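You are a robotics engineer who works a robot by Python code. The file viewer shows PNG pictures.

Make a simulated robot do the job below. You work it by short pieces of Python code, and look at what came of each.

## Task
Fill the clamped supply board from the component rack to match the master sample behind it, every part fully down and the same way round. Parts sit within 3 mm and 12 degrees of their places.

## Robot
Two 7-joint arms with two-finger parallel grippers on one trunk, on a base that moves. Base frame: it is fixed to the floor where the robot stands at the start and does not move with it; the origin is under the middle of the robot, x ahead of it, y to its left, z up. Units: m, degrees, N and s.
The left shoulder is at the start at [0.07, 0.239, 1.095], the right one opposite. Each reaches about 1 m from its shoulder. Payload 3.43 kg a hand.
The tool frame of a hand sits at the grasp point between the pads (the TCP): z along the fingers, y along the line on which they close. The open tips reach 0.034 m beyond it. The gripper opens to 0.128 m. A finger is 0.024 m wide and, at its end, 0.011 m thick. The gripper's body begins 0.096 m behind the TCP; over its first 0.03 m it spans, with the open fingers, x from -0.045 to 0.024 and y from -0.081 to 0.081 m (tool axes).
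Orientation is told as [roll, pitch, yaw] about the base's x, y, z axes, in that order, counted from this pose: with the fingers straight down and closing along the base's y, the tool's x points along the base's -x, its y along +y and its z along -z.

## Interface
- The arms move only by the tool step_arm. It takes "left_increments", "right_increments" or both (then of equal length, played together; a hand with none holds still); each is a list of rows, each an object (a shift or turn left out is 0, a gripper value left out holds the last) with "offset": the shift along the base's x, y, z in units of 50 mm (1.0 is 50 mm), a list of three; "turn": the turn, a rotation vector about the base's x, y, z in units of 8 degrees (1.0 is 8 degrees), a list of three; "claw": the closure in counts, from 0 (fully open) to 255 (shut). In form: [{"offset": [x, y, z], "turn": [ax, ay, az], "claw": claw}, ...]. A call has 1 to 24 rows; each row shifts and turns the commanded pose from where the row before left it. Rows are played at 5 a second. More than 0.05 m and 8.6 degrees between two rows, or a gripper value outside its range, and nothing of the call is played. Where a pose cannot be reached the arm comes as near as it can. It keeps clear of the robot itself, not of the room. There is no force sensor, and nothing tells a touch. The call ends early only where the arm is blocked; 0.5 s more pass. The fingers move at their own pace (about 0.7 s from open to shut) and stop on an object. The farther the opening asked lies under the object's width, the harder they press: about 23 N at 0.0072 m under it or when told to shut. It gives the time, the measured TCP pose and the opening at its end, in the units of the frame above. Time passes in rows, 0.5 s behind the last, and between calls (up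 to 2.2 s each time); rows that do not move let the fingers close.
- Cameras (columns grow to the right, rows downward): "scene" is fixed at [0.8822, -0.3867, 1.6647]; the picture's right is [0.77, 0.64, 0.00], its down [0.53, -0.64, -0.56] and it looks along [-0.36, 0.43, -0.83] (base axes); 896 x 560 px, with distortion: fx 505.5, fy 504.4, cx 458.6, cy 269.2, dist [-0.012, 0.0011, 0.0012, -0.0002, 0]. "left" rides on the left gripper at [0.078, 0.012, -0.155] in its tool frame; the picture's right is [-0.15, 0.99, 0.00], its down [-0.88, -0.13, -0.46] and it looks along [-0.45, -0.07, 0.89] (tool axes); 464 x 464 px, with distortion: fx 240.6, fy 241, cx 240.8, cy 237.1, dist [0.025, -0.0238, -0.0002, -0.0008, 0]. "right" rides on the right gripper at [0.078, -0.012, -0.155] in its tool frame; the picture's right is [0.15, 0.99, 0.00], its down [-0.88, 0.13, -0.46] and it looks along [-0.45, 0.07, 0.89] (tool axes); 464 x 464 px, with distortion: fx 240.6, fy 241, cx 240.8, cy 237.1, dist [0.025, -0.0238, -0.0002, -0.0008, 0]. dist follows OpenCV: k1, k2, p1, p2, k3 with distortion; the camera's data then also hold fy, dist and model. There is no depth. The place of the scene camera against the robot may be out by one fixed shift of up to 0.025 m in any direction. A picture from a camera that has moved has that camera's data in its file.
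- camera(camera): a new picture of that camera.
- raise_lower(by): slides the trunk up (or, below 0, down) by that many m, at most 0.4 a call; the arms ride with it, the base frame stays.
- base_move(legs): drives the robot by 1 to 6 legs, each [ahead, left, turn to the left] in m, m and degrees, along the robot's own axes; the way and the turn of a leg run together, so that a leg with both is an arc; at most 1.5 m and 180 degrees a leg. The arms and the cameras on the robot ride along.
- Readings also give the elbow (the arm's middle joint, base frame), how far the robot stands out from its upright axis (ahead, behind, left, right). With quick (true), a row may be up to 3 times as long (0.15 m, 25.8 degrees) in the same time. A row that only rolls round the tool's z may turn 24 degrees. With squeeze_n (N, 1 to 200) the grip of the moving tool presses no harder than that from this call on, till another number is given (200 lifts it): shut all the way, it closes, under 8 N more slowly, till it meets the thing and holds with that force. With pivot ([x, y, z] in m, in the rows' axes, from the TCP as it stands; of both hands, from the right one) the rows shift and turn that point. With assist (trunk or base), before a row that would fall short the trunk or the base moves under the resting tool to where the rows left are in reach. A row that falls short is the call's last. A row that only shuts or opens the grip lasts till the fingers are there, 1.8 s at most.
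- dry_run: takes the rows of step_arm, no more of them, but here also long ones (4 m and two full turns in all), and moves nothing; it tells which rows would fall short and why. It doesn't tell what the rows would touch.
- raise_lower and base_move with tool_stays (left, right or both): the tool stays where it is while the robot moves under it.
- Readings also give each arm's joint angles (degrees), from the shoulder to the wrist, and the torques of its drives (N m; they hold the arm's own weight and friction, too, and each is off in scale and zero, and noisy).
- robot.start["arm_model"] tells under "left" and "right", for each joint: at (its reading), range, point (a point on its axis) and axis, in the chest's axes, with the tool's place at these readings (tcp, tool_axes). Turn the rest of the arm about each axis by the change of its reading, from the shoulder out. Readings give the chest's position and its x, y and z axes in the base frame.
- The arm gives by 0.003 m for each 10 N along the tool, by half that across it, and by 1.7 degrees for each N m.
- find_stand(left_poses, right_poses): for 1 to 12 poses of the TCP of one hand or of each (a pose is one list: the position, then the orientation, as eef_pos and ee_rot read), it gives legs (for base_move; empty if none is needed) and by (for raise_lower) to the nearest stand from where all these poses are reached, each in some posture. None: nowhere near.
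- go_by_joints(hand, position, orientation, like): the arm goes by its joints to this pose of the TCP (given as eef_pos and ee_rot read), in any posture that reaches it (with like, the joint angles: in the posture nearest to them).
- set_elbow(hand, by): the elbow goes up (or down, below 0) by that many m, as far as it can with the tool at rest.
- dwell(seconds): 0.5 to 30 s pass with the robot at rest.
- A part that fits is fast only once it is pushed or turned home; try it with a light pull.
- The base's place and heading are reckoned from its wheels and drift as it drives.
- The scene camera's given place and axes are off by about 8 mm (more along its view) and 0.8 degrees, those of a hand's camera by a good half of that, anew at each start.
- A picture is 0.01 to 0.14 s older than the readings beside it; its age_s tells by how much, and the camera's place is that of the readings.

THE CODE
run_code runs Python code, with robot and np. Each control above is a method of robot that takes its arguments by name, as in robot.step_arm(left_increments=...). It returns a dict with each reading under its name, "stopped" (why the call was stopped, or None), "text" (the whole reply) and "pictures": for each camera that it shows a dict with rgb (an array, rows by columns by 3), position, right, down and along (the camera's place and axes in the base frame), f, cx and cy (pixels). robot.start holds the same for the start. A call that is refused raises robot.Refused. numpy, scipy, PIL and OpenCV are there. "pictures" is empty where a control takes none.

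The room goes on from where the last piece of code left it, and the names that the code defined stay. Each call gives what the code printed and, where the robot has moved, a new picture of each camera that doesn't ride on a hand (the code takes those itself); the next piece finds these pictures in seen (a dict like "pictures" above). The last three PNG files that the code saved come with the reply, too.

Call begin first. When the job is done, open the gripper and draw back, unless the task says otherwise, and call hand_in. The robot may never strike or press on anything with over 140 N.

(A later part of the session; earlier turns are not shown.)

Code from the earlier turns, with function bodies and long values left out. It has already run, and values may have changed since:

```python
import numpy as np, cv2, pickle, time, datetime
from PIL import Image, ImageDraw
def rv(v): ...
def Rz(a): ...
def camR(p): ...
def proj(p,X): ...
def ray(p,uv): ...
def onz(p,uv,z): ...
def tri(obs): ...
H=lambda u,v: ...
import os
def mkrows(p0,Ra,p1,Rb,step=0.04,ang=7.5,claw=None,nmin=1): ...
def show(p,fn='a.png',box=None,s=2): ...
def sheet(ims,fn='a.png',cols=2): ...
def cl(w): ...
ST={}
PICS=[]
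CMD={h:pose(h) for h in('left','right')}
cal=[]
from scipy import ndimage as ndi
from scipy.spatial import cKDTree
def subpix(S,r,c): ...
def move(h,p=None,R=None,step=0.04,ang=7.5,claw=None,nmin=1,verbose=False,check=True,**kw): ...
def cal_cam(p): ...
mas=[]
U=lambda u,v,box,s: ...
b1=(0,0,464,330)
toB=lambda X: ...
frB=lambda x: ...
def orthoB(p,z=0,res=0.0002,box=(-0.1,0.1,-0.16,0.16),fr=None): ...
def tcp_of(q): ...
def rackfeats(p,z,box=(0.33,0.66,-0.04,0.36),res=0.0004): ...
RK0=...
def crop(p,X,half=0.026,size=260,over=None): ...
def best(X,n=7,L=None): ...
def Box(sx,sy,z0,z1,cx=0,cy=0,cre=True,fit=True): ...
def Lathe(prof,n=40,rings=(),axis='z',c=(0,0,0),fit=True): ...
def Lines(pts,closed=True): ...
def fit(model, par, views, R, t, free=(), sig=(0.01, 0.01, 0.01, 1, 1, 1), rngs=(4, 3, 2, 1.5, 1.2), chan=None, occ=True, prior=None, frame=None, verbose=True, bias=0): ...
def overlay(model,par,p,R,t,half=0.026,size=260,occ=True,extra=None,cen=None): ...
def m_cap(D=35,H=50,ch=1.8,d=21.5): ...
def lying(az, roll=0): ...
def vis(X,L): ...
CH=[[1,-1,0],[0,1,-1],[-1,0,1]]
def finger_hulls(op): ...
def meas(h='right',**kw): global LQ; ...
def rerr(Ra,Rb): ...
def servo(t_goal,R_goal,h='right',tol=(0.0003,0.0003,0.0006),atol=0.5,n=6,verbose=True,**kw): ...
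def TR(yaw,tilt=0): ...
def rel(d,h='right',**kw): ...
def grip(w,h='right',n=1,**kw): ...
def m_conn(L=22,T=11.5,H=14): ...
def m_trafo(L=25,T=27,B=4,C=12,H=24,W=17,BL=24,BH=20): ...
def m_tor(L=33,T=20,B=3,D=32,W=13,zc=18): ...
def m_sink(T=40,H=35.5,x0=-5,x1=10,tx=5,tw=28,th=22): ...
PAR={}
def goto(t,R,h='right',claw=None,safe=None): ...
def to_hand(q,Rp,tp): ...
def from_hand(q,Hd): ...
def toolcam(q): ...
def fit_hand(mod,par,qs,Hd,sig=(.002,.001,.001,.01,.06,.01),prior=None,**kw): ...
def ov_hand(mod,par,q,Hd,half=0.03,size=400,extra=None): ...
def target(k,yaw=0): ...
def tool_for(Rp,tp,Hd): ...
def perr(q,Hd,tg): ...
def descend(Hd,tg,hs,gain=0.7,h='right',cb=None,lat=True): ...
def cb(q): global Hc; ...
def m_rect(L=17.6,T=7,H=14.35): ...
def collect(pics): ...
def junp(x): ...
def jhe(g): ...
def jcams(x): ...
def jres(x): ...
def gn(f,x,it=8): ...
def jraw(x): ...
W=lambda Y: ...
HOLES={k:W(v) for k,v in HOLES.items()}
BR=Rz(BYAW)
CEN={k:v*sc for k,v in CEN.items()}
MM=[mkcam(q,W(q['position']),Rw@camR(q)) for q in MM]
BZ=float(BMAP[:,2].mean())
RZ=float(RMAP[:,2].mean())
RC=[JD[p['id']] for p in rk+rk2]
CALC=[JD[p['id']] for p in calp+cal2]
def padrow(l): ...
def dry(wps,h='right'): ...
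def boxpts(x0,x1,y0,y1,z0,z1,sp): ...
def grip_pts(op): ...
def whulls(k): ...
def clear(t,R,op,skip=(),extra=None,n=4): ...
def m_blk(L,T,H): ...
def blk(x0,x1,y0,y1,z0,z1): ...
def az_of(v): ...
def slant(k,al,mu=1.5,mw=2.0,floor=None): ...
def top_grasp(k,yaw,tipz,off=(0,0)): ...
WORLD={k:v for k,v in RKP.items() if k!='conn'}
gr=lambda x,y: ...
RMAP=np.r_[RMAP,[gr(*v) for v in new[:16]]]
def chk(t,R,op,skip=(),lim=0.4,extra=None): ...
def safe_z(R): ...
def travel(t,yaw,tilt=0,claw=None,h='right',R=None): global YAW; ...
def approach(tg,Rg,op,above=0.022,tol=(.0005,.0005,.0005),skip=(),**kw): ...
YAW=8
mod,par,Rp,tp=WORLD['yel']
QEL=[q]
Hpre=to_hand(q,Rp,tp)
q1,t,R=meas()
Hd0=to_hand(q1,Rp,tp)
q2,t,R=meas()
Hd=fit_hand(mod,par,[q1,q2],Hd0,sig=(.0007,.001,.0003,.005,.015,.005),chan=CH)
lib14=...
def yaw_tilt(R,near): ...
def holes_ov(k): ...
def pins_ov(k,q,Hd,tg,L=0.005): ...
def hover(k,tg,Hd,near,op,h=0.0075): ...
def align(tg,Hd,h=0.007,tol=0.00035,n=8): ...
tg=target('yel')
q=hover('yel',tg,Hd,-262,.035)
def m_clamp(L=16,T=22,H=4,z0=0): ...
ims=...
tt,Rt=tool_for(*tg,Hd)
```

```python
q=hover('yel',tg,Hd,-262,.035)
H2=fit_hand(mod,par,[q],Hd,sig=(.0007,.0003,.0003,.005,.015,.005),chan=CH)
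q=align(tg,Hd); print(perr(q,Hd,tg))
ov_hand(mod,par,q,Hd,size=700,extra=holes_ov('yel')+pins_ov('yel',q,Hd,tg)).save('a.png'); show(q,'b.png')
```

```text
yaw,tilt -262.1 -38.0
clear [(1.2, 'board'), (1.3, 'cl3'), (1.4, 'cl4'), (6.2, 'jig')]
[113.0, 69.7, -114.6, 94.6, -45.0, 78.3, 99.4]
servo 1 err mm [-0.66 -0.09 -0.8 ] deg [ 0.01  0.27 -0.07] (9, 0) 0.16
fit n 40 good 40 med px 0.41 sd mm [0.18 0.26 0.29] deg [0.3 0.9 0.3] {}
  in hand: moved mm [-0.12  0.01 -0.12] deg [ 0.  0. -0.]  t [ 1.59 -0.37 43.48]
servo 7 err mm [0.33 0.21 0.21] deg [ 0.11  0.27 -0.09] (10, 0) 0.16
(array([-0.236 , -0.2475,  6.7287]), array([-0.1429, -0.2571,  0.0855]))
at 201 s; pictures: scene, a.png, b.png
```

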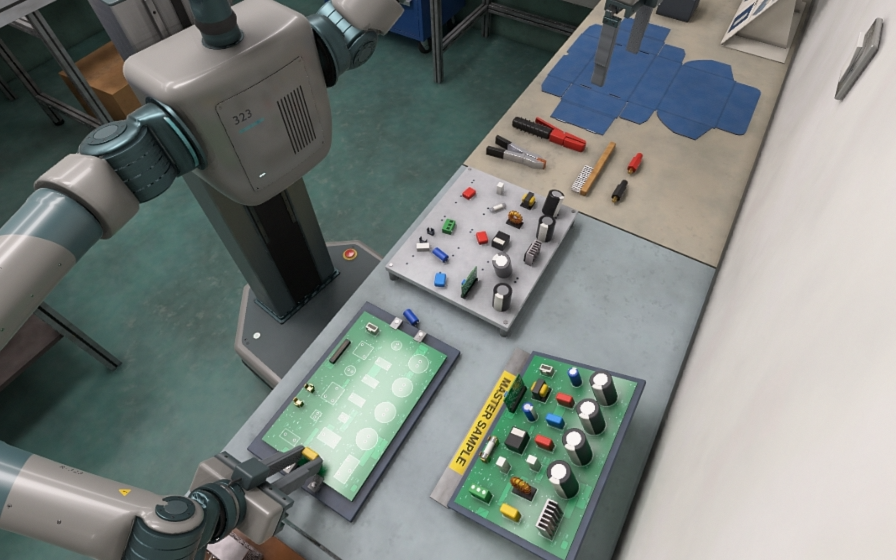

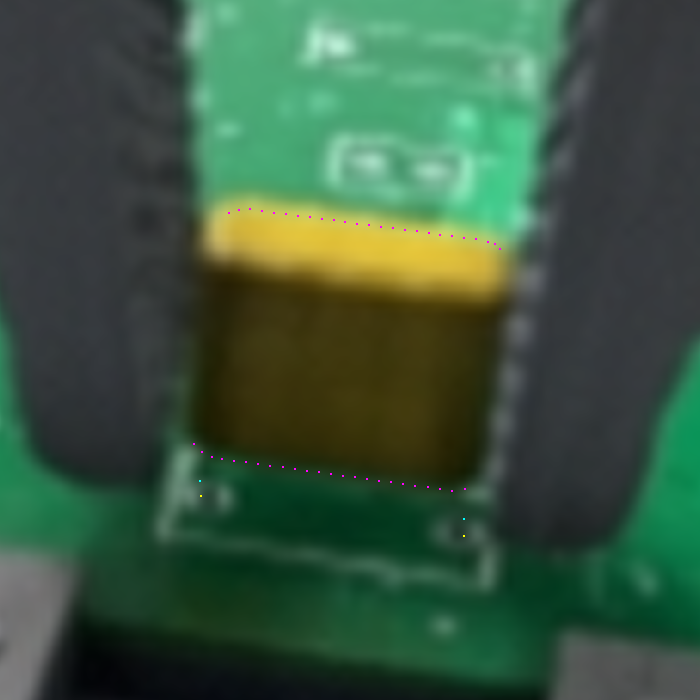

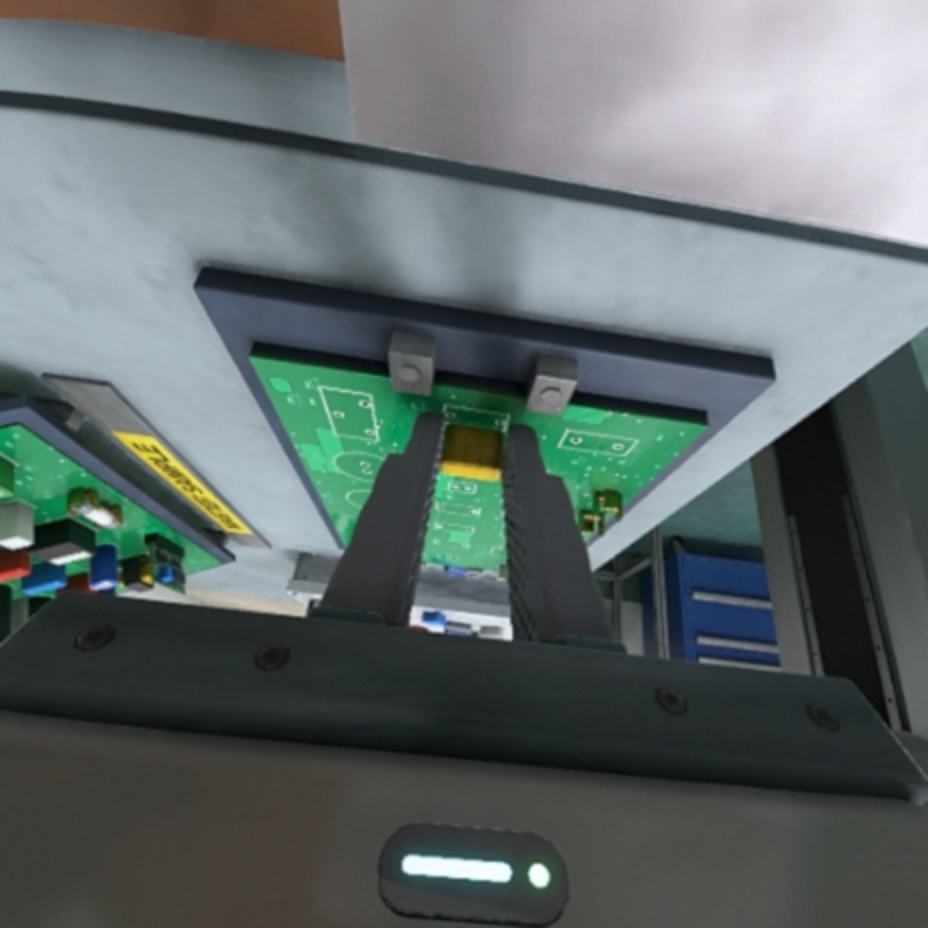

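```python
print(q['position'])
ca=[cal_cam(PICS[3]),cal_cam(cal[9]),cal_cam(cal[10]),mas[5] if False else cal_cam(mas[5])]
sheet([show(ca[0],None,(0,0,150,300),3),show(ca[1],None,(0,100,150,300),4.5),show(ca[2],None,(0,100,150,300),4.5)],'a.png',3)
```

```text
[ 0.5725 -0.5394  0.9148]
at 201 s; pictures: none, as the robot has not moved
```

```python
sheet([show(ca[0],None,(0,0,150,300),3),show(ca[1],None,(0,100,150,300),4.5),show(ca[2],None,(0,100,150,300),4.5)],'hs.png',3); print(os.path.exists('hs.png'),[c['id'] for c in ca])
```

```text
True [3, 19, 20, 26]
at 201 s; pictures: none, as the robot has not moved
```

```python
sheet([show(ca[0],None,(0,50,150,250),4),show(ca[1],None,(0,100,150,300),4),show(ca[2],None,(0,100,150,300),4)],'hs.png',3)
```

```text
at 201 s; pictures: hs.png
```

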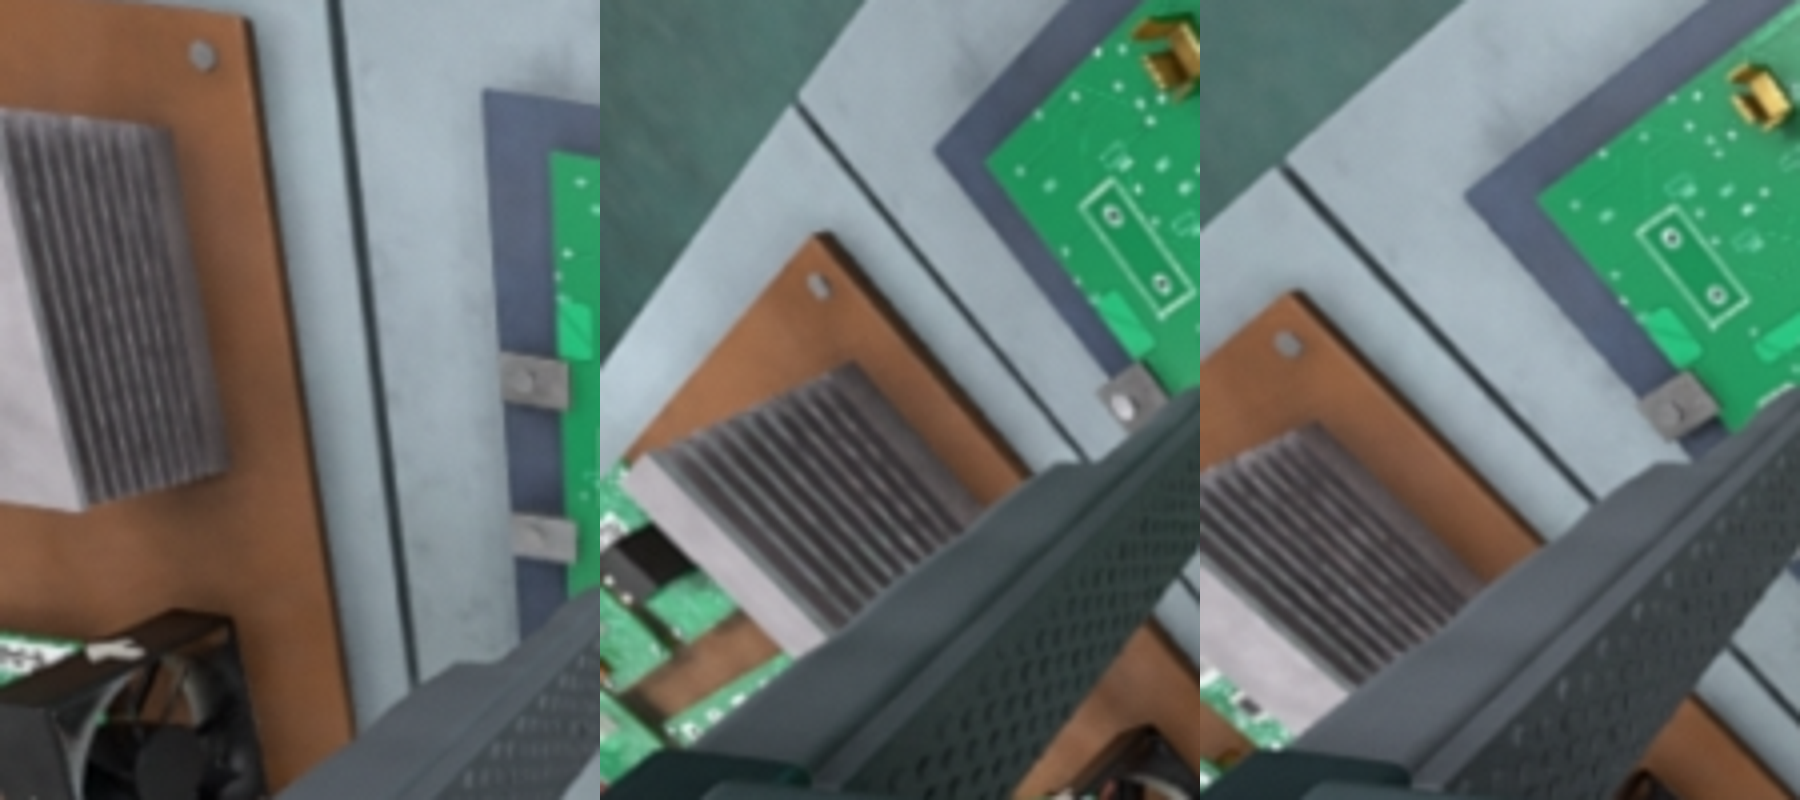

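```python
C4=lambda u,v,y0:((u+.5)/4-.5,(v+.5)/4-.5+y0)
X_,e=tri([(ca[0],C4(80,510,50)),(q,H(357,135)),(ca[3],U(1398,1073,b1,3.5))]); print('sink far top corner',X_,toB(X_)*1e3,e)
X_,e=tri([(ca[0],C4(80,510,50)),(q,H(357,135))]); print(X_,toB(X_)*1e3,e)
X_,e=tri([(ca[0],C4(0,110,50)),(ca[1],C4(45,455,100))]); print('near top corner',X_,toB(X_)*1e3,e)
X_,e=tri([(ca[0],C4(112,652,50)),(ca[3],U(1391,823,b1,3.5))]); print('fan arrow',X_,toB(X_)*1e3,e)
```

```text
sink far top corner [ 0.5857 -0.5055  0.8642] [  19.3244 -273.2993   64.1165] [ 7.4014 17.063   6.3862]
[ 0.5835 -0.502   0.8577] [  17.6394 -269.5253   57.5658] [0.0562 0.3039]
near top corner [ 0.4755 -0.5111  0.8612] [ -90.4801 -263.3979   61.1236] [0.6708 0.6286]
fan arrow [ 0.672  -0.5351  0.8423] [ 100.6958 -314.6076   42.218 ] [22.0213 16.4836]
at 201 s; pictures: none, as the robot has not moved
```

```python
WORLD['nsink']=blk(-95,22,-345,-262,-20,62); WORLD['fan']=blk(70,180,-325,-265,-20,78)
print(clear(*tool_for(*tg,Hd),.035,n=9))
ims=[]
def cb(q): ims.append(ov_hand(mod,par,q,Hd,size=400,extra=holes_ov('yel')))
descend(Hd,tg,[2,2,1.5,1.5],gain=0.5,cb=cb); sheet(ims,'a.png',4)
```

```text
[(1.2, 'board'), (1.3, 'cl3'), (1.4, 'cl4'), (6.2, 'jig'), (6.5, 'cl3b'), (6.6, 'cl4b'), (15.1, 'nsink'), (21.3, 'table')]
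d 2 part err [-0.36  0.17  5.23] deg [-0.2 -0.2  0.1] true-cmd [-1.2 -3.7  1.3] 8 tq [16.66, -0.76, 8.62, -0.18] 0.026
d 2 part err [-0.13  1.48  3.29] deg [-0.  -0.3  0.1] true-cmd [-1.3 -2.4  1.2] 0 tq [15.52, -0.14, 7.63, 0.82] 0.026
d 1.5 part err [1.43 0.05 0.09] deg [-0.  -0.3  0. ] true-cmd [ 0.2 -2.9 -0.5] 0 tq [16.53, -0.47, 8.89, 0.42] 0.026
d 1.5 part err [-0.   -0.42  0.73] deg [-0.1 -0.3  0.1] true-cmd [-0.4 -3.4  1.7] 8 tq [16.33, 0.28, 8.28, 0.7] 0.026
at 204 s; pictures: scene, a.png
```

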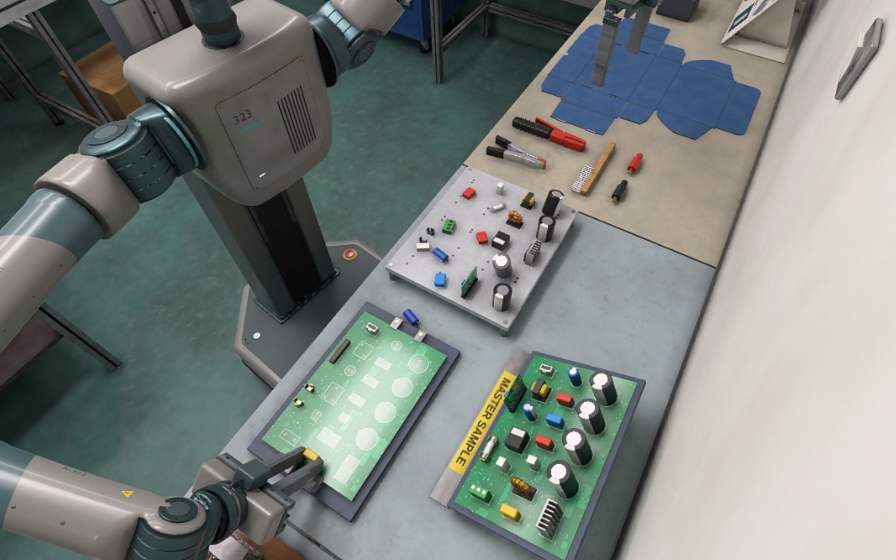

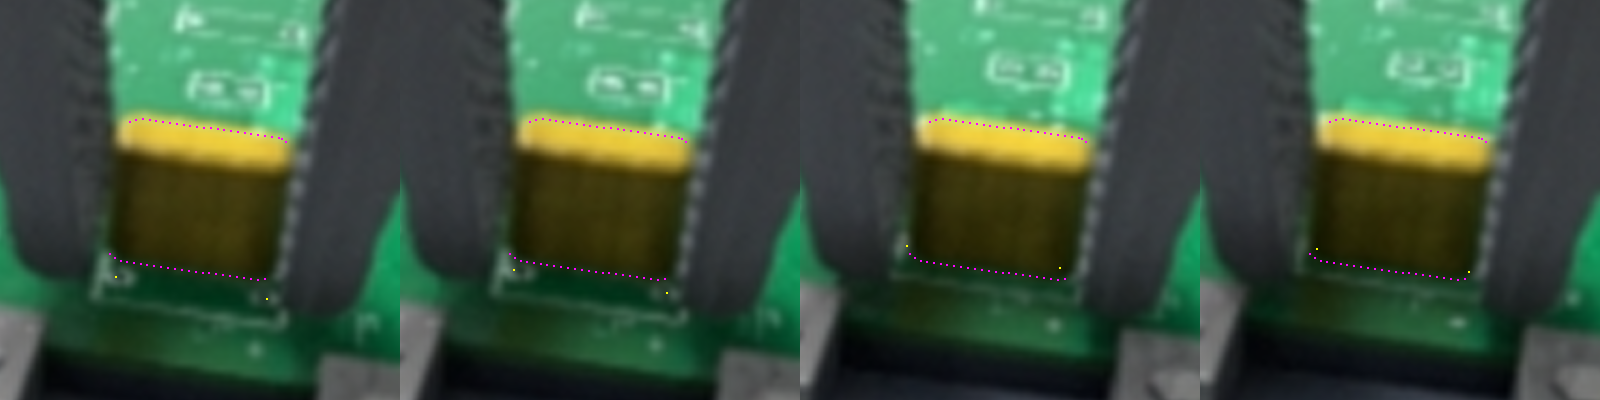

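```python
descend(Hd,tg,[1.2,0.8],gain=0.3)
print(grip(.035)); rel([0,0,0.035],step=0.01)
WORLD['yel']=(mod,par,*tg)
def inspect_views(c,views):
    V=[]
    for yaw,ti,dz in views:
        R=TR(yaw,ti); t=np.array([c[0],c[1],dz])+Rz(yaw)@[0.02,0,0]
        travel(t,yaw,ti,claw=cl(.11)); 
        if clear(t,R,.11) and clear(t,R,.11)[0][0]<8: print('skip',clear(t,R,.11)); continue
        move('right',t); V.append(meas(rack=False)[0])
    return V
V=inspect_views(tg[1],[(-262,0,0.89),(-172,0,0.89)])
R,t,_=fit(mod,par,V,*tg,sig=(.003,.003,.003,.03,.03,.05),rngs=(2.5,2,1.5,1.2),chan=CH); print(BR.T@(t-tg[1])*1e3,BR.T@rerr(R,tg[0]))
sheet([overlay(mod,par,q,*tg,0.025,500) for q in V],'a.png',5)
```

```text
d 1.2 part err [ 0.44 -1.1  -0.31] deg [-0.  -0.5 -0.1] true-cmd [-0.1 -4.2  1.8] 0 tq [14.2, -0.24, 6.64, 2.23] 0.026
d 0.8 part err [ 0.42 -1.08 -0.31] deg [-0.  -0.6 -0.1] true-cmd [ 0.  -4.5  2.6] 0 tq [13.91, 0.45, 6.13, 2.06] 0.026
0.0352
fit n 125 good 124 med px 0.14 sd mm [0.23 0.18 0.37] deg [0.7 1.  0.6] {}
[-0.3195 -0.2298  0.4747] [-0.2014 -0.9052 -0.5203]
at 215 s; pictures: scene, a.png
```

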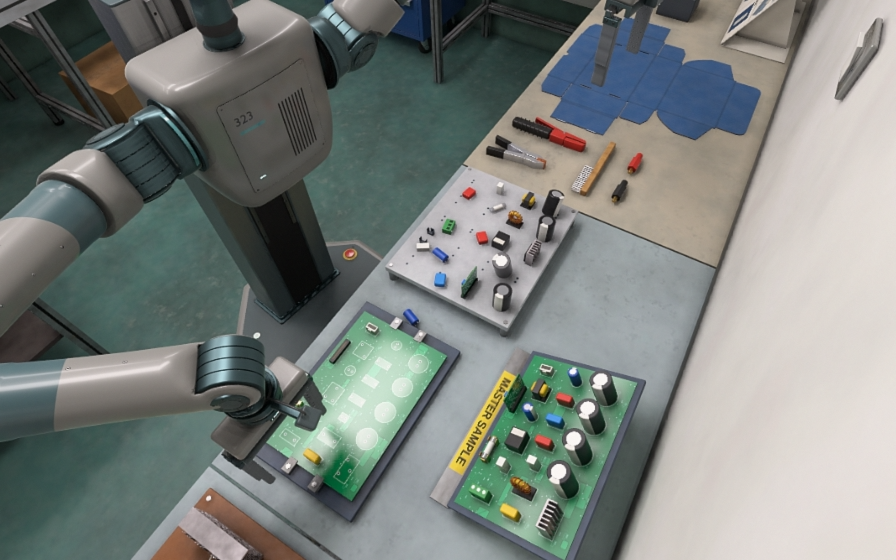

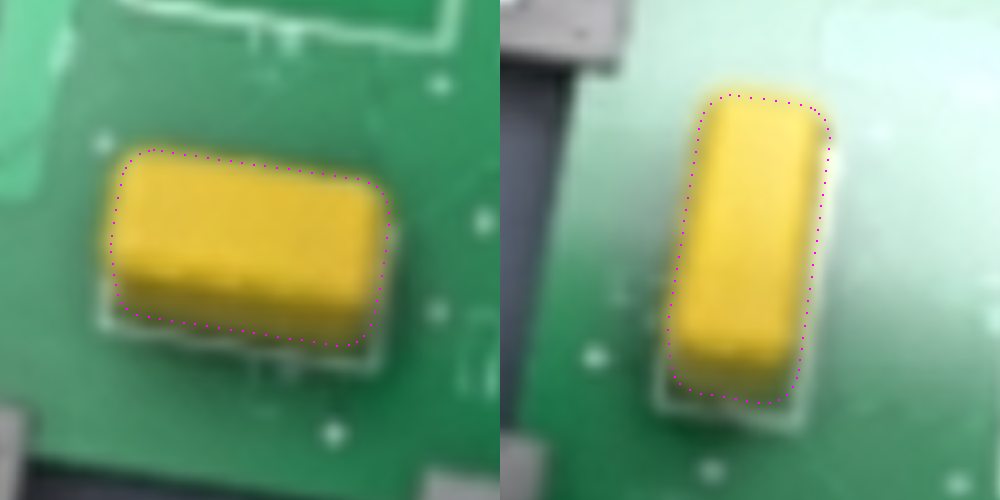

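```python
lib15=r'''
MBOX=(-0.102,0.088,-0.141,0.148); MRES=0.0002
def occ_mask(q,held=None,dil=2):
    m=np.zeros((464,464),np.uint8); tt,Rt=tcp_of(q); hs=[f@Rt.T+tt for f in finger_hulls(q['open'])[:4]]
    for k,(mod,par,R,t) in list(WORLD.items())+([('held',held)] if held else []):
        if k in('board','jig','table','rack','master','master2','nsink','fan') or abs(toB(t)[1])>0.2: continue
        hs+=[s['v']@R.T+t for s in mod(**par) if not s.get('flat')]
    for V in hs:
        c=(V-q['position'])@camR(q)
        if (c[:,2]<0.02).any(): continue
        cv2.fillConvexPoly(m,cv2.convexHull(np.clip(proj(q,V),-2000,2000).round().astype(np.int32)),1)
    yy,xx=np.mgrid[:464,:464]; m[yy>290+(xx-30)*0.088]=1
    return ndi.binary_dilation(m,iterations=dil)
_RAY={}
def render_board(q):
    key=q['cam']
    if key not in _RAY:
        g=(np.arange(464*2)+.5)/2-.5; uv=np.stack(np.meshgrid(g,g[:660]),-1).reshape(-1,2); _RAY[key]=(ray(q,uv)@camR(q)).reshape(660,928,3).astype(np.float32)
    d=_RAY[key]@(BR.T@camR(q)).T.astype(np.float32); c=toB(q['position'])
    with np.errstate(all='ignore'): t=-c[2]/d[...,2]
    t[~(t>0)]=10; r=(MBOX[1]-(c[0]+t*d[...,0]))/MRES; cc=(MBOX[3]-(c[1]+t*d[...,1]))/MRES
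    im=cv2.remap(MOSG,cc.astype(np.float32),r.astype(np.float32),cv2.INTER_LINEAR); ok=(r>4)&(r<MOSG.shape[0]-4)&(cc>4)&(cc<MOSG.shape[1]-4)
    im=cv2.resize(cv2.GaussianBlur(im,(0,0),0.8),(464,330),interpolation=cv2.INTER_AREA); ok=cv2.resize(ok.astype(np.float32),(464,330),interpolation=cv2.INTER_AREA)>0.99
    return im,ok
def board_matches(q,sr,held=None,hw=5):
    im,ok=render_board(q); ok=ok&~occ_mask(q,held)[:330]; ok=ndi.binary_erosion(ok,np.ones((2*hw+1,2*hw+1))); ok[:hw+sr+1]=False; ok[:,:hw+sr+1]=False; ok[:,-hw-sr-1:]=False
    P=cv2.goodFeaturesToTrack(im,250,0.012,5,mask=ok.astype(np.uint8),blockSize=5); g=q['rgb'][...,0].astype(np.float32)*0.6+q['rgb'][...,2]*np.float32(0.4); a=[];b=[]
    for x,y in ([] if P is None else P[:,0].astype(int)):
        S=cv2.matchTemplate(g[y-hw-sr:y+hw+sr+1,x-hw-sr:x+hw+sr+1],im[y-hw:y+hw+1,x-hw:x+hw+1],cv2.TM_CCOEFF_NORMED); r,c=np.unravel_index(S.argmax(),S.shape)
        if S[r,c]>0.75 and 0<r<2*sr and 0<c<2*sr:
            r,c=subpix(S,r,c); a.append((x,y)); b.append((x+c-sr,y+r-sr))
    if not a: return np.zeros((0,3)),np.zeros((0,2))
    return onz(q,np.array(a,float),BZ).reshape(-1,3),np.array(b)
def rack_matches(q):
    f=rackfeats(q,RZ)
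    if len(f):
        A=f[:,:2]; dd=(RMAP[None,:,:2]-A[:,None]).reshape(-1,2); dd=dd[np.abs(dd).max(1)<0.0035]
        if len(dd):
            A=A+dd[max(cKDTree(dd).query_ball_point(dd,0.0012),key=len)].mean(0); d,j=cKDTree(RMAP[:,:2]).query(A); m=d<0.0013
            return RMAP[j[m]],f[m,2:4]
    return np.zeros((0,3)),np.zeros((0,2))
def solve_pose(p,X,UV,sg):
    t,R=p['tcp']; mk=lambda x:cal_cam({**p,'tcp':(t+x[:3],rv(x[3:])@R)}); x=np.zeros(6); pw=np.array([.00065]*3+[.0012]*3)
    f=lambda x:((proj(mk(x),X)-UV)/sg[:,None]).ravel()
    r0=f(x); J=np.array([(f(x+1e-6*e)-r0)/1e-6 for e in np.eye(6)]).T
    for k in range(14):
        if k in(6,11): r0=f(x)-J@x
        r=r0+J@x; e2=np.repeat((r.reshape(-1,2)**2).sum(1),2); w=1/(1+e2/(2.2*max(1,8-k*1.3))**2)**2
        Hs=J.T@(J*w[:,None])+np.diag(1/pw**2); x=-np.linalg.solve(Hs,J.T@(w*r0))
    q=mk(x); q['tcp']=p['tcp']; e=np.linalg.norm(proj(q,X)-UV,axis=1); q['sd']=np.sqrt(np.diag(np.linalg.inv(Hs)))[:3]*1e3; return q,e
HELD=None
def loc(p,board=True,rack=True,verbose=False):
    q=p; Xr,Ur=rack_matches(p) if rack else (np.zeros((0,3)),np.zeros((0,2))); Xb,Ub=np.zeros((0,3)),np.zeros((0,2))
    for sr in((5,2) if board else (0,)):
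        if board: Xb,Ub=board_matches(q,sr,None if HELD is None else (*HELD[:2],*from_hand(q,HELD[2])))
        if len(Xb)<5: Xb,Ub=Xb[:0],Ub[:0]
        if len(Xb)+len(Xr)==0:
            q=dict(p); q['nfeat']=(0,0); q['rms']=0; q['sd']=np.full(3,.65); return q
        q,e=solve_pose(p,np.r_[Xb,Xr],np.r_[Ub,Ur],np.r_[np.full(len(Xb),.16),np.full(len(Xr),.07)])
    q['nfeat']=(int((e[:len(Xb)]<.5).sum()),int((e[len(Xb):]<.5).sum())); q['rms']=float(np.median(e))
    if verbose: print('loc',q['nfeat'],len(Xb),'med %.2f'%q['rms'],'sd',q['sd'].round(2),((tcp_of(q)[0]-p['tcp'][0])*1e3).round(2))
    return q
'''
loc_old=loc
open('lib15.py','w').write(lib15); exec(lib15)
A=[]
for c in CALC:
    im,uv=orthoB(c,0,MRES,MBOX); g_=im[...,0]*0.6+im[...,2]*0.4; ok=(uv.min(-1)>3)&(uv.max(-1)<460)
    W_=WORLD; WORLD={}; m=occ_mask(c,dil=3); WORLD=W_
    ok&=~m[np.clip(uv[...,1],0,463).astype(int),np.clip(uv[...,0],0,463).astype(int)]
    bg=cv2.medianBlur(g_.astype(np.uint8),61).astype(float); ok&=bg<120
    hp=(g_-bg)/np.maximum(255-bg,1)*200; hp[~ok]=np.nan; A.append(hp)
MOSG=np.nan_to_num(np.nanmedian(np.array(A),0)).astype(np.float32)+50; Image.fromarray(np.clip(MOSG*1.3,0,255).astype(np.uint8)).save('a.png')
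W_=WORLD.pop('yel'); HELD=(mod,par,Hd)
for p in [p for p in PICS if 'loc' in p][-14:]:
    t1=time.time(); qn=loc(cal_cam(p),rack=False,verbose=True); print('    old',p['loc']['nfeat'],'new-old',((tcp_of(qn)[0]-tcp_of(p['loc'])[0])*1e3).round(2),perr(qn,Hd,tg)[0].round(2),round(time.time()-t1,2))
WORLD['yel']=W_; HELD=None
```

```text
loc (27, 0) 27 med 0.11 sd [0.08 0.12 0.09] [-0.75  0.31 -1.24]
    old (0, 0) new-old [-0.75  0.31 -1.24] [ 0.28 -0.51  7.73] 0.34
loc (27, 0) 27 med 0.12 sd [0.08 0.11 0.08] [-0.55 -0.74  0.4 ]
    old (0, 0) new-old [-0.55 -0.74  0.4 ] [-0.52  0.47  5.87] 0.13
loc (25, 0) 25 med 0.12 sd [0.08 0.12 0.09] [-1.28 -0.83 -0.66]
    old (0, 0) new-old [-1.28 -0.83 -0.66] [ 0.63 -0.7   6.71] 0.13
loc (29, 0) 30 med 0.11 sd [0.08 0.1  0.08] [-1.1  -0.94 -0.87]
    old (9, 0) new-old [-0.02 -0.14 -0.02] [-1.13 -0.45  6.81] 0.12
loc (26, 0) 26 med 0.10 sd [0.08 0.11 0.08] [-0.11 -0.1   0.09]
    old (0, 0) new-old [-0.11 -0.1   0.09] [-0.62 -0.89  6.77] 0.12
loc (25, 0) 25 med 0.11 sd [0.08 0.12 0.09] [-0.81 -1.66 -0.01]
    old (10, 0) new-old [-0.02 -0.22 -0.11] [-0.28 -0.39  6.67] 0.13
loc (25, 0) 25 med 0.12 sd [0.08 0.11 0.08] [-0.61 -0.95  1.21]
    old (8, 0) new-old [-0.08 -0.13 -0.11] [-0.43  0.14  5.19] 0.13
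loc (24, 0) 24 med 0.12 sd [0.08 0.11 0.08] [-0.1  -1.09  0.86]
    old (0, 0) new-old [-0.1  -1.09  0.86] [-0.38  0.4   4.14] 0.15
loc (25, 0) 25 med 0.12 sd [0.08 0.11 0.08] [-1.08 -0.63  1.24]
    old (0, 0) new-old [-1.08 -0.63  1.24] [ 0.25 -0.44  1.31] 0.12
loc (27, 0) 28 med 0.13 sd [0.08 0.11 0.08] [-0.58  0.62  0.67]
    old (8, 0) new-old [ 0.04  0.05 -0.09] [ 0.01 -0.36  0.64] 0.12
loc (25, 0) 25 med 0.15 sd [0.08 0.11 0.08] [-0.7   0.41  0.59]
    old (0, 0) new-old [-0.7   0.41  0.59] [-0.2  -0.59  0.28] 0.13
loc (24, 0) 24 med 0.14 sd [0.08 0.11 0.08] [-0.69  0.38  0.63]
    old (0, 0) new-old [-0.69  0.38  0.63] [-0.22 -0.61  0.32] 0.13
loc (78, 0) 80 med 0.11 sd [0.1  0.09 0.14] [-0.43 -1.24 -1.27]
    old (38, 0) new-old [ 0.   -0.1  -0.18] [-0.98 14.09 45.53] 0.26
loc (139, 0) 141 med 0.09 sd [0.06 0.05 0.11] [-0.1   0.07 -0.92]
    old (77, 0) new-old [-0.04 -0.06 -0.03] [-19.02  -1.43  46.87] 0.41
at 215 s; pictures: a.png
```

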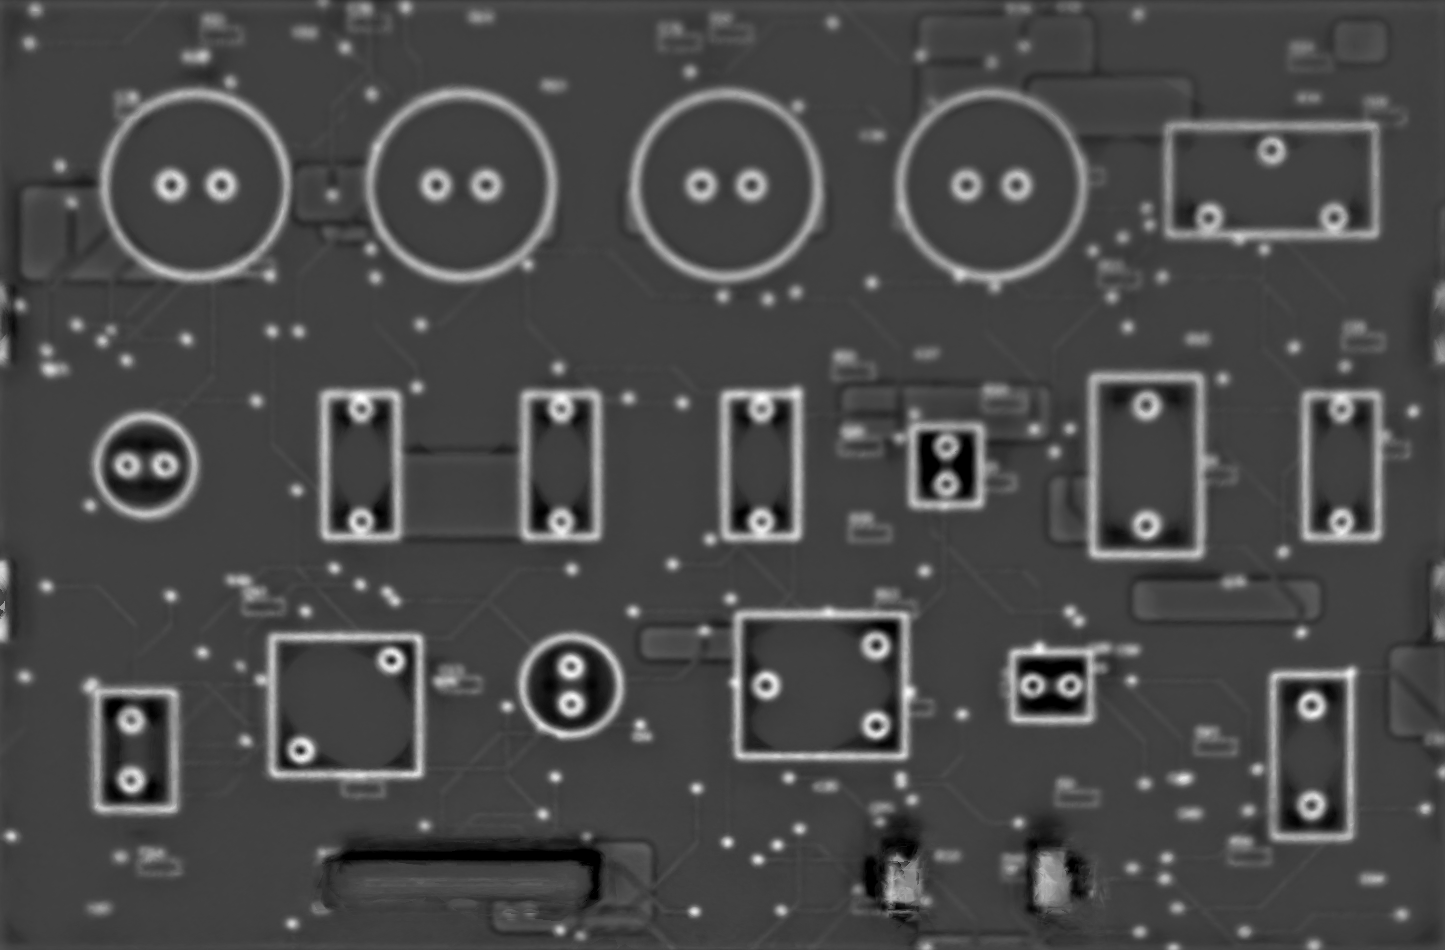

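```python
cand=[p['loc'] for p in PICS if 'loc' in p]
ims=[]
for k,ids in(('elA',[QEL[0]['id'],85,88]),('elB',[85,99,113,115])):
    for i in ids:
        q=loc(cal_cam(PICS[i])); im=crop(q,RK0[k],0.026,450); ImageDraw.Draw(im).text((3,3),'%s %d'%(k,i),fill='red'); ims.append(im)
ims.append(crop(MM[2],frB(CEN['el2'])+[0,0,.025],0.026,450))
sheet(ims,'a.png',4)
```

```text
at 215 s; pictures: a.png
```

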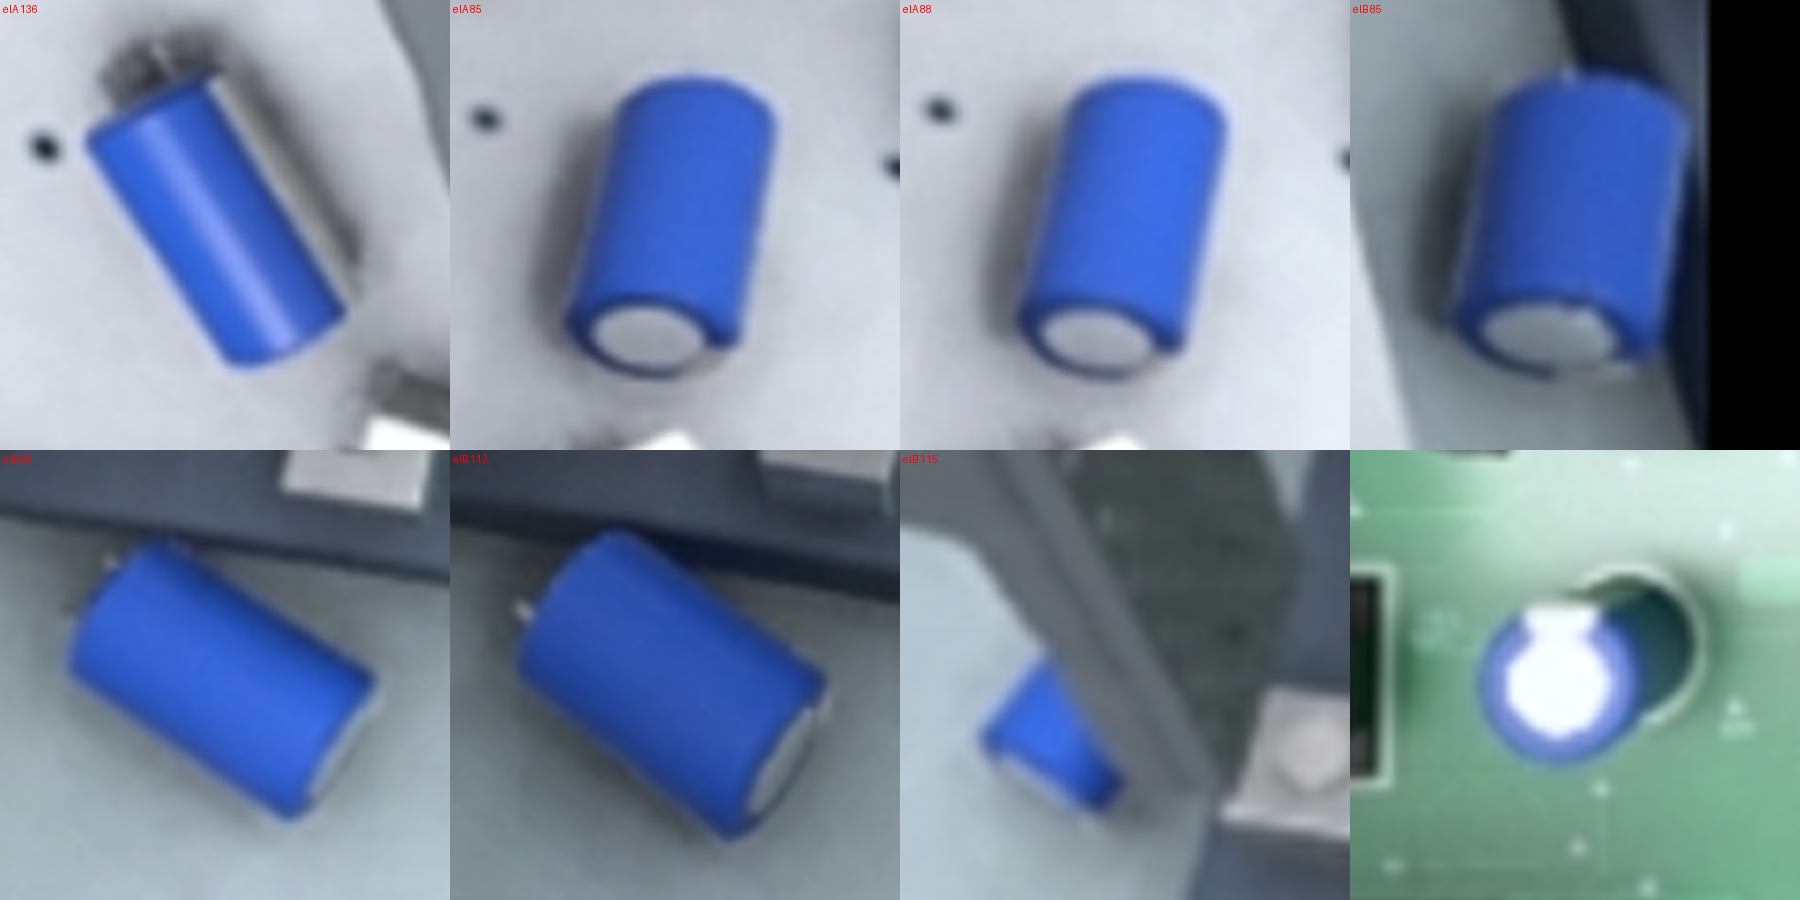

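```python
lib16=r'''
def _stripe(r0,r1,H,th,ch,z0=1):
    out=[]
    for s in(-1,1):
        c,s_=np.cos(np.radians(th)),s*np.sin(np.radians(th))
        out.append(Lines([(r0*c,r0*s_,H+.25),((r1-ch)*c,(r1-ch)*s_,H+.25)],False))
        out.append(Lines([((r1+.2)*c,(r1+.2)*s_,H-ch),((r1+.2)*c,(r1+.2)*s_,z0)],False))
    return out
def m_el(D=17.6,H=31.8,ch=0.8,d=12,th=28): return [Lathe([(D/2-ch,0),(D/2,ch),(D/2,H-ch),(D/2-ch,H),(d/2,H+.1)],rings=(4,))]+_stripe(d/2+.4,D/2,H,th,ch)
def m_cap2(D=34.5,H=50.2,ch=1.8,d=21.8,th=27): return m_cap(D,H,ch,d)+_stripe(d/2+.4,D/2,H,th,ch)
'''
open('lib16.py','w').write(lib16); exec(lib16)
ims=[]
for k,mod,par,yaw in(('el2',m_el,dict(D=17.6,H=31.8,ch=.8,d=12,th=28),0),('el1',m_el,dict(D=17.6,H=31.8,ch=.8,d=12,th=28),90),('cap3',m_cap2,dict(D=34.5,H=50.2,ch=1.8,d=21.8,th=27),-90),('cap4',m_cap2,dict(D=34.5,H=50.2,ch=1.8,d=21.8,th=27),-90)):
    R_,t_=target(k,yaw); R,t,pa=fit(mod,par,vis(t_,MM),R_,t_,free=('D','H','d','th'),sig=(1e-4,1e-4,1e-4,1e-3,1e-3,.1),rngs=(2,1.5,1.2,1)); print(rerr(R,R_))
    ims+=padrow([overlay(mod,pa,m,R,t,half=.03) for m in vis(t_,MM)])
sheet(ims,'a.png',7)
```

```text
fit n 634 good 606 med px 0.21 sd mm [0.05 0.05 0.09] deg [0.1 0.1 0.9] {'D': 17.75, 'H': 32.24, 'd': 11.34, 'th': 28.77}
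[ 0.0253 -0.0139 -0.568 ]
fit n 317 good 316 med px 0.17 sd mm [0.05 0.08 0.1 ] deg [0.1 0.1 1.6] {'D': 17.58, 'H': 32.37, 'd': 11.26, 'th': 31.74}
[ 0.0019  0.0011 -0.2339]
fit n 425 good 416 med px 0.17 sd mm [0.06 0.05 0.09] deg [0.1 0.1 0.5] {'D': 34.44, 'H': 50.44, 'd': 21.85, 'th': 28.74}
[ 0.0199 -0.0142 -0.4045]
fit n 500 good 492 med px 0.17 sd mm [0.06 0.05 0.09] deg [0.1 0.1 0.6] {'D': 34.21, 'H': 50.3, 'd': 21.87, 'th': 29.53}
[ 0.0032 -0.008  -0.0868]
at 215 s; pictures: a.png
```

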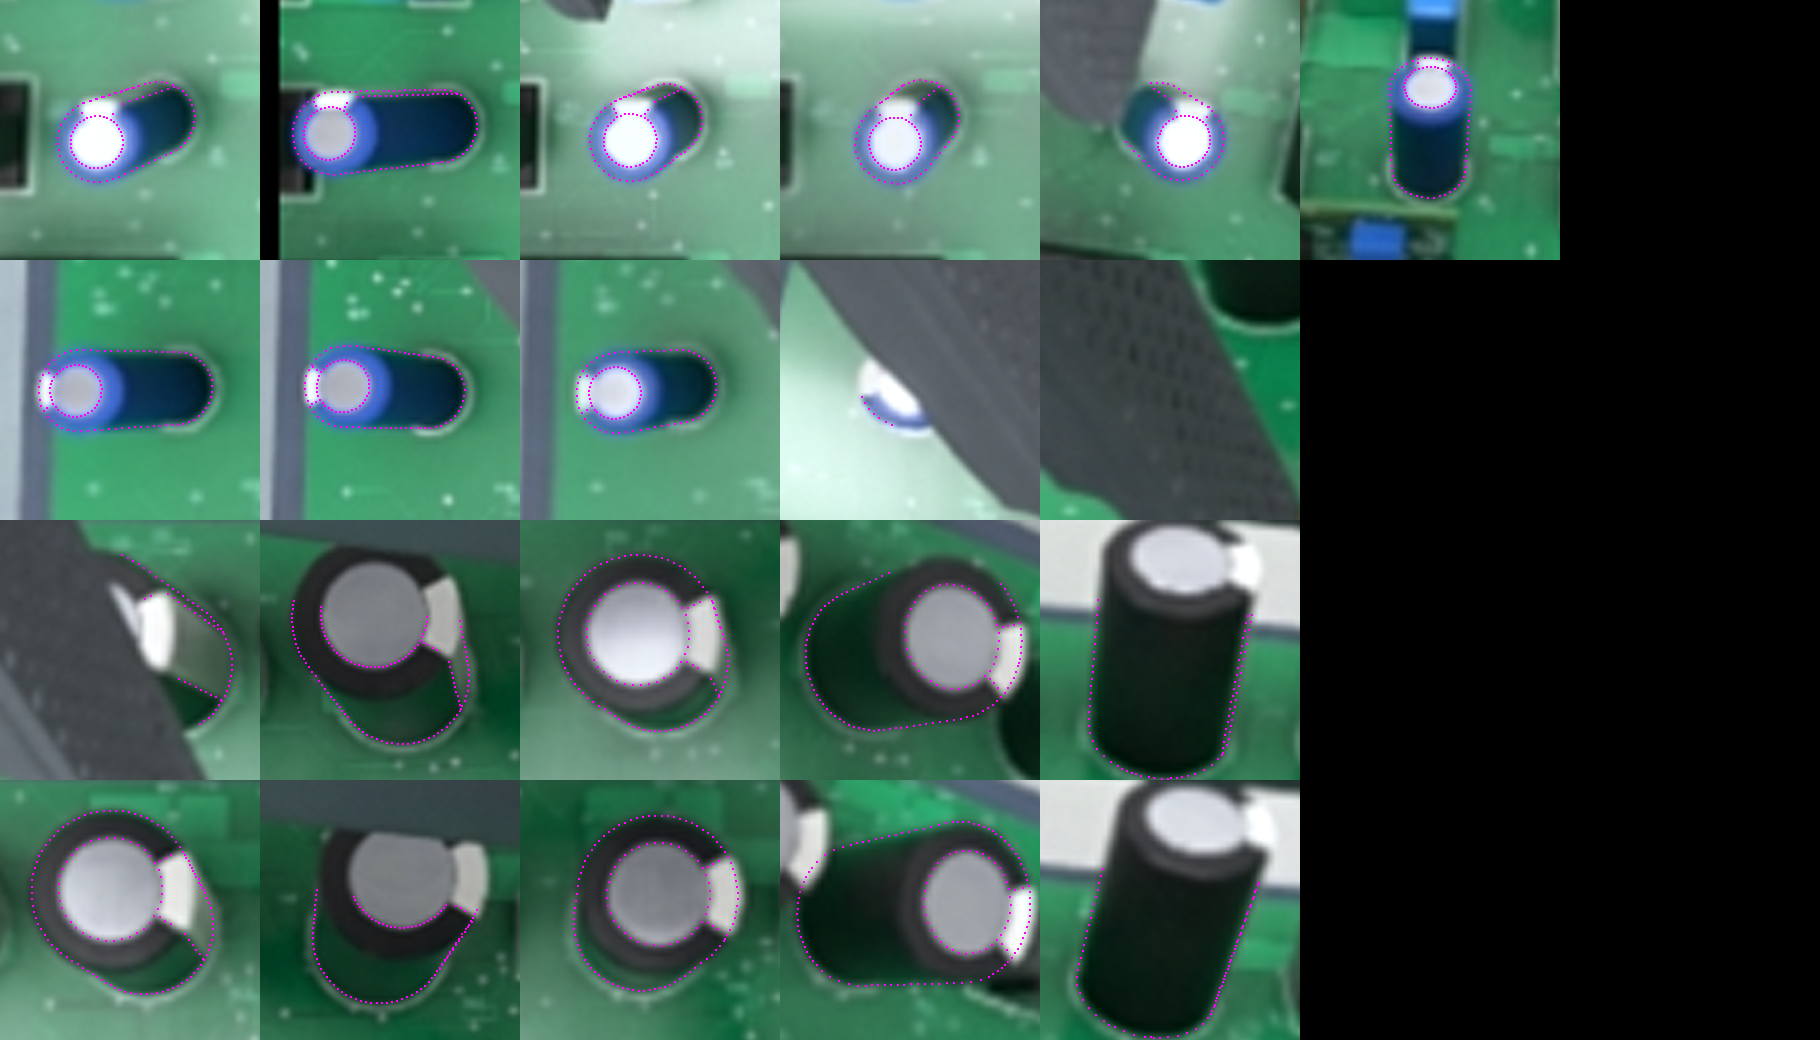

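```python
PAR['el']=(m_el,dict(D=17.7,H=32.2,ch=.8,d=11.3,th=29)); PAR['cap']=(m_cap2,dict(D=34.4,H=50.3,ch=1.8,d=21.85,th=29))
XV=[loc(cal_cam(PICS[i])) for i in(136,134,85,88,76,99,113)]
ims=[]
for k in('elA','elB'):
    mod,par=PAR['el']; R,t=WORLD[k][2:]; R=lying(az_of(R[:,2]),130); t=RK0[k]-R[:,2]*.016; V=vis(RK0[k],XV)
    R,t,pa=fit(mod,par,V+vis(RK0[k],RC)[::2],R,t,sig=(.003,.003,.003,.02,.02,.4),frame=R,rngs=(2.5,2,1.5,1.2,1)); WORLD[k]=(mod,par,R,t); RK0[k]=t+R[:,2]*.016
    L_=lying(az_of(R[:,2])); print(k,t,az_of(R[:,2]),'roll',np.degrees(np.arctan2(R[:,0]@L_[:,1],R[:,0]@L_[:,0])))
    ims+=padrow([overlay(mod,pa,m,R,t,half=.024) for m in V])
sheet(ims,'a.png',7)
def dry_path(pts):
    # pts: (pos,yaw,tilt) from the present pose, interpolated in yaw and tilt
    p0,Ra=CMD['right']; y0,t0=yaw_tilt(Ra,YAW); rows=[]
    for p,y,ti in pts:
        p=np.asarray(p,float); n=int(np.ceil(max(abs(y-y0)/60,abs(ti-t0)/25,0.9))); pa=p0
        for i in range(1,n+1):
            f=i/n; pn=pa+(p-pa)*f; Rn=TR(y0+(y-y0)*f,t0+(ti-t0)*f); rows+=mkrows(p0,Ra,pn,Rn,1,360); p0,Ra=pn,Rn
        y0,t0=y,ti
    return robot.dry_run(right_increments=rows)['text'][:300]
mod,par,Rp,tp=WORLD['elA']; tg_,Rg=slant('elA',55,mu=1.5,mw=8); print(clear(tg_,Rg,.027))
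Hs_=(Rg.T@Rp,Rg.T@(tp-tg_))
for k,yw,nears in(('el1',90,(-300,60)),('el2',0,(-30,))):
    tt,Rt=tool_for(*target(k,yw),Hs_)
    for near in nears:
        y,ti=yaw_tilt(Rt,near); print(k,y,ti,clear(tt,Rt,.027),dry_path([([tt[0],tt[1],.95],y,0),([tt[0],tt[1],.95],y,ti),(tt,y,ti)]))
```

```text
fit n 1295 good 1233 med px 0.24 sd mm [0.04 0.05 0.1 ] deg [3.2 0.4 0.2] {}
elA [0.4688 0.0735 0.8346] -185.11308996921383 roll 115.3532453224394
fit n 1507 good 1361 med px 0.29 sd mm [0.05 0.06 0.13] deg [1.8 0.5 0.2] {}
elB [ 0.4987 -0.058   0.7894] -193.95038393399423 roll 156.40210176798195
[(1.5, 'rack'), (4.6, 'elA'), (6.2, 'whL'), (9.6, 'rclip2')]
el1 -287.32451940929934 -34.29663656232209 [(8.2, 'board'), (13.2, 'jig'), (13.3, 'conn'), (15.0, 'cl2')] right hand would fall short: row 5 (row 5: joint 3, 7 at its end (1 is at the shoulder); short by 0.034 m and 1.0 degrees; another posture of the arm reaches the last pose; with assist the robot looks for a place from which the rows are in reach)
el1 72.67548059070067 -34.29663656232209 [(8.2, 'board'), (13.2, 'jig'), (13.3, 'conn'), (15.0, 'cl2')] right hand would fall short: row 7, 8 (row 7: joint 7 at its end (1 is at the shoulder); short by 0.001 m and 15.0 degrees; another posture of the arm reaches the last pose; with assist the robot looks for a place from which the rows are in reach)
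el2 -17.32451940929932 -34.29663656232209 [(7.7, 'socket'), (8.2, 'board'), (13.2, 'jig'), (28.3, 'table')] right hand would fall short: row 5, 6 (row 5: joint 4 at its end (1 is at the shoulder); short by 0.001 m and 12.0 degrees; the last pose is in reach with the trunk moved by 0.15 m; with assist the robot looks for a place from which the rows are in reach)
at 215 s; pictures: scene, a.png
```

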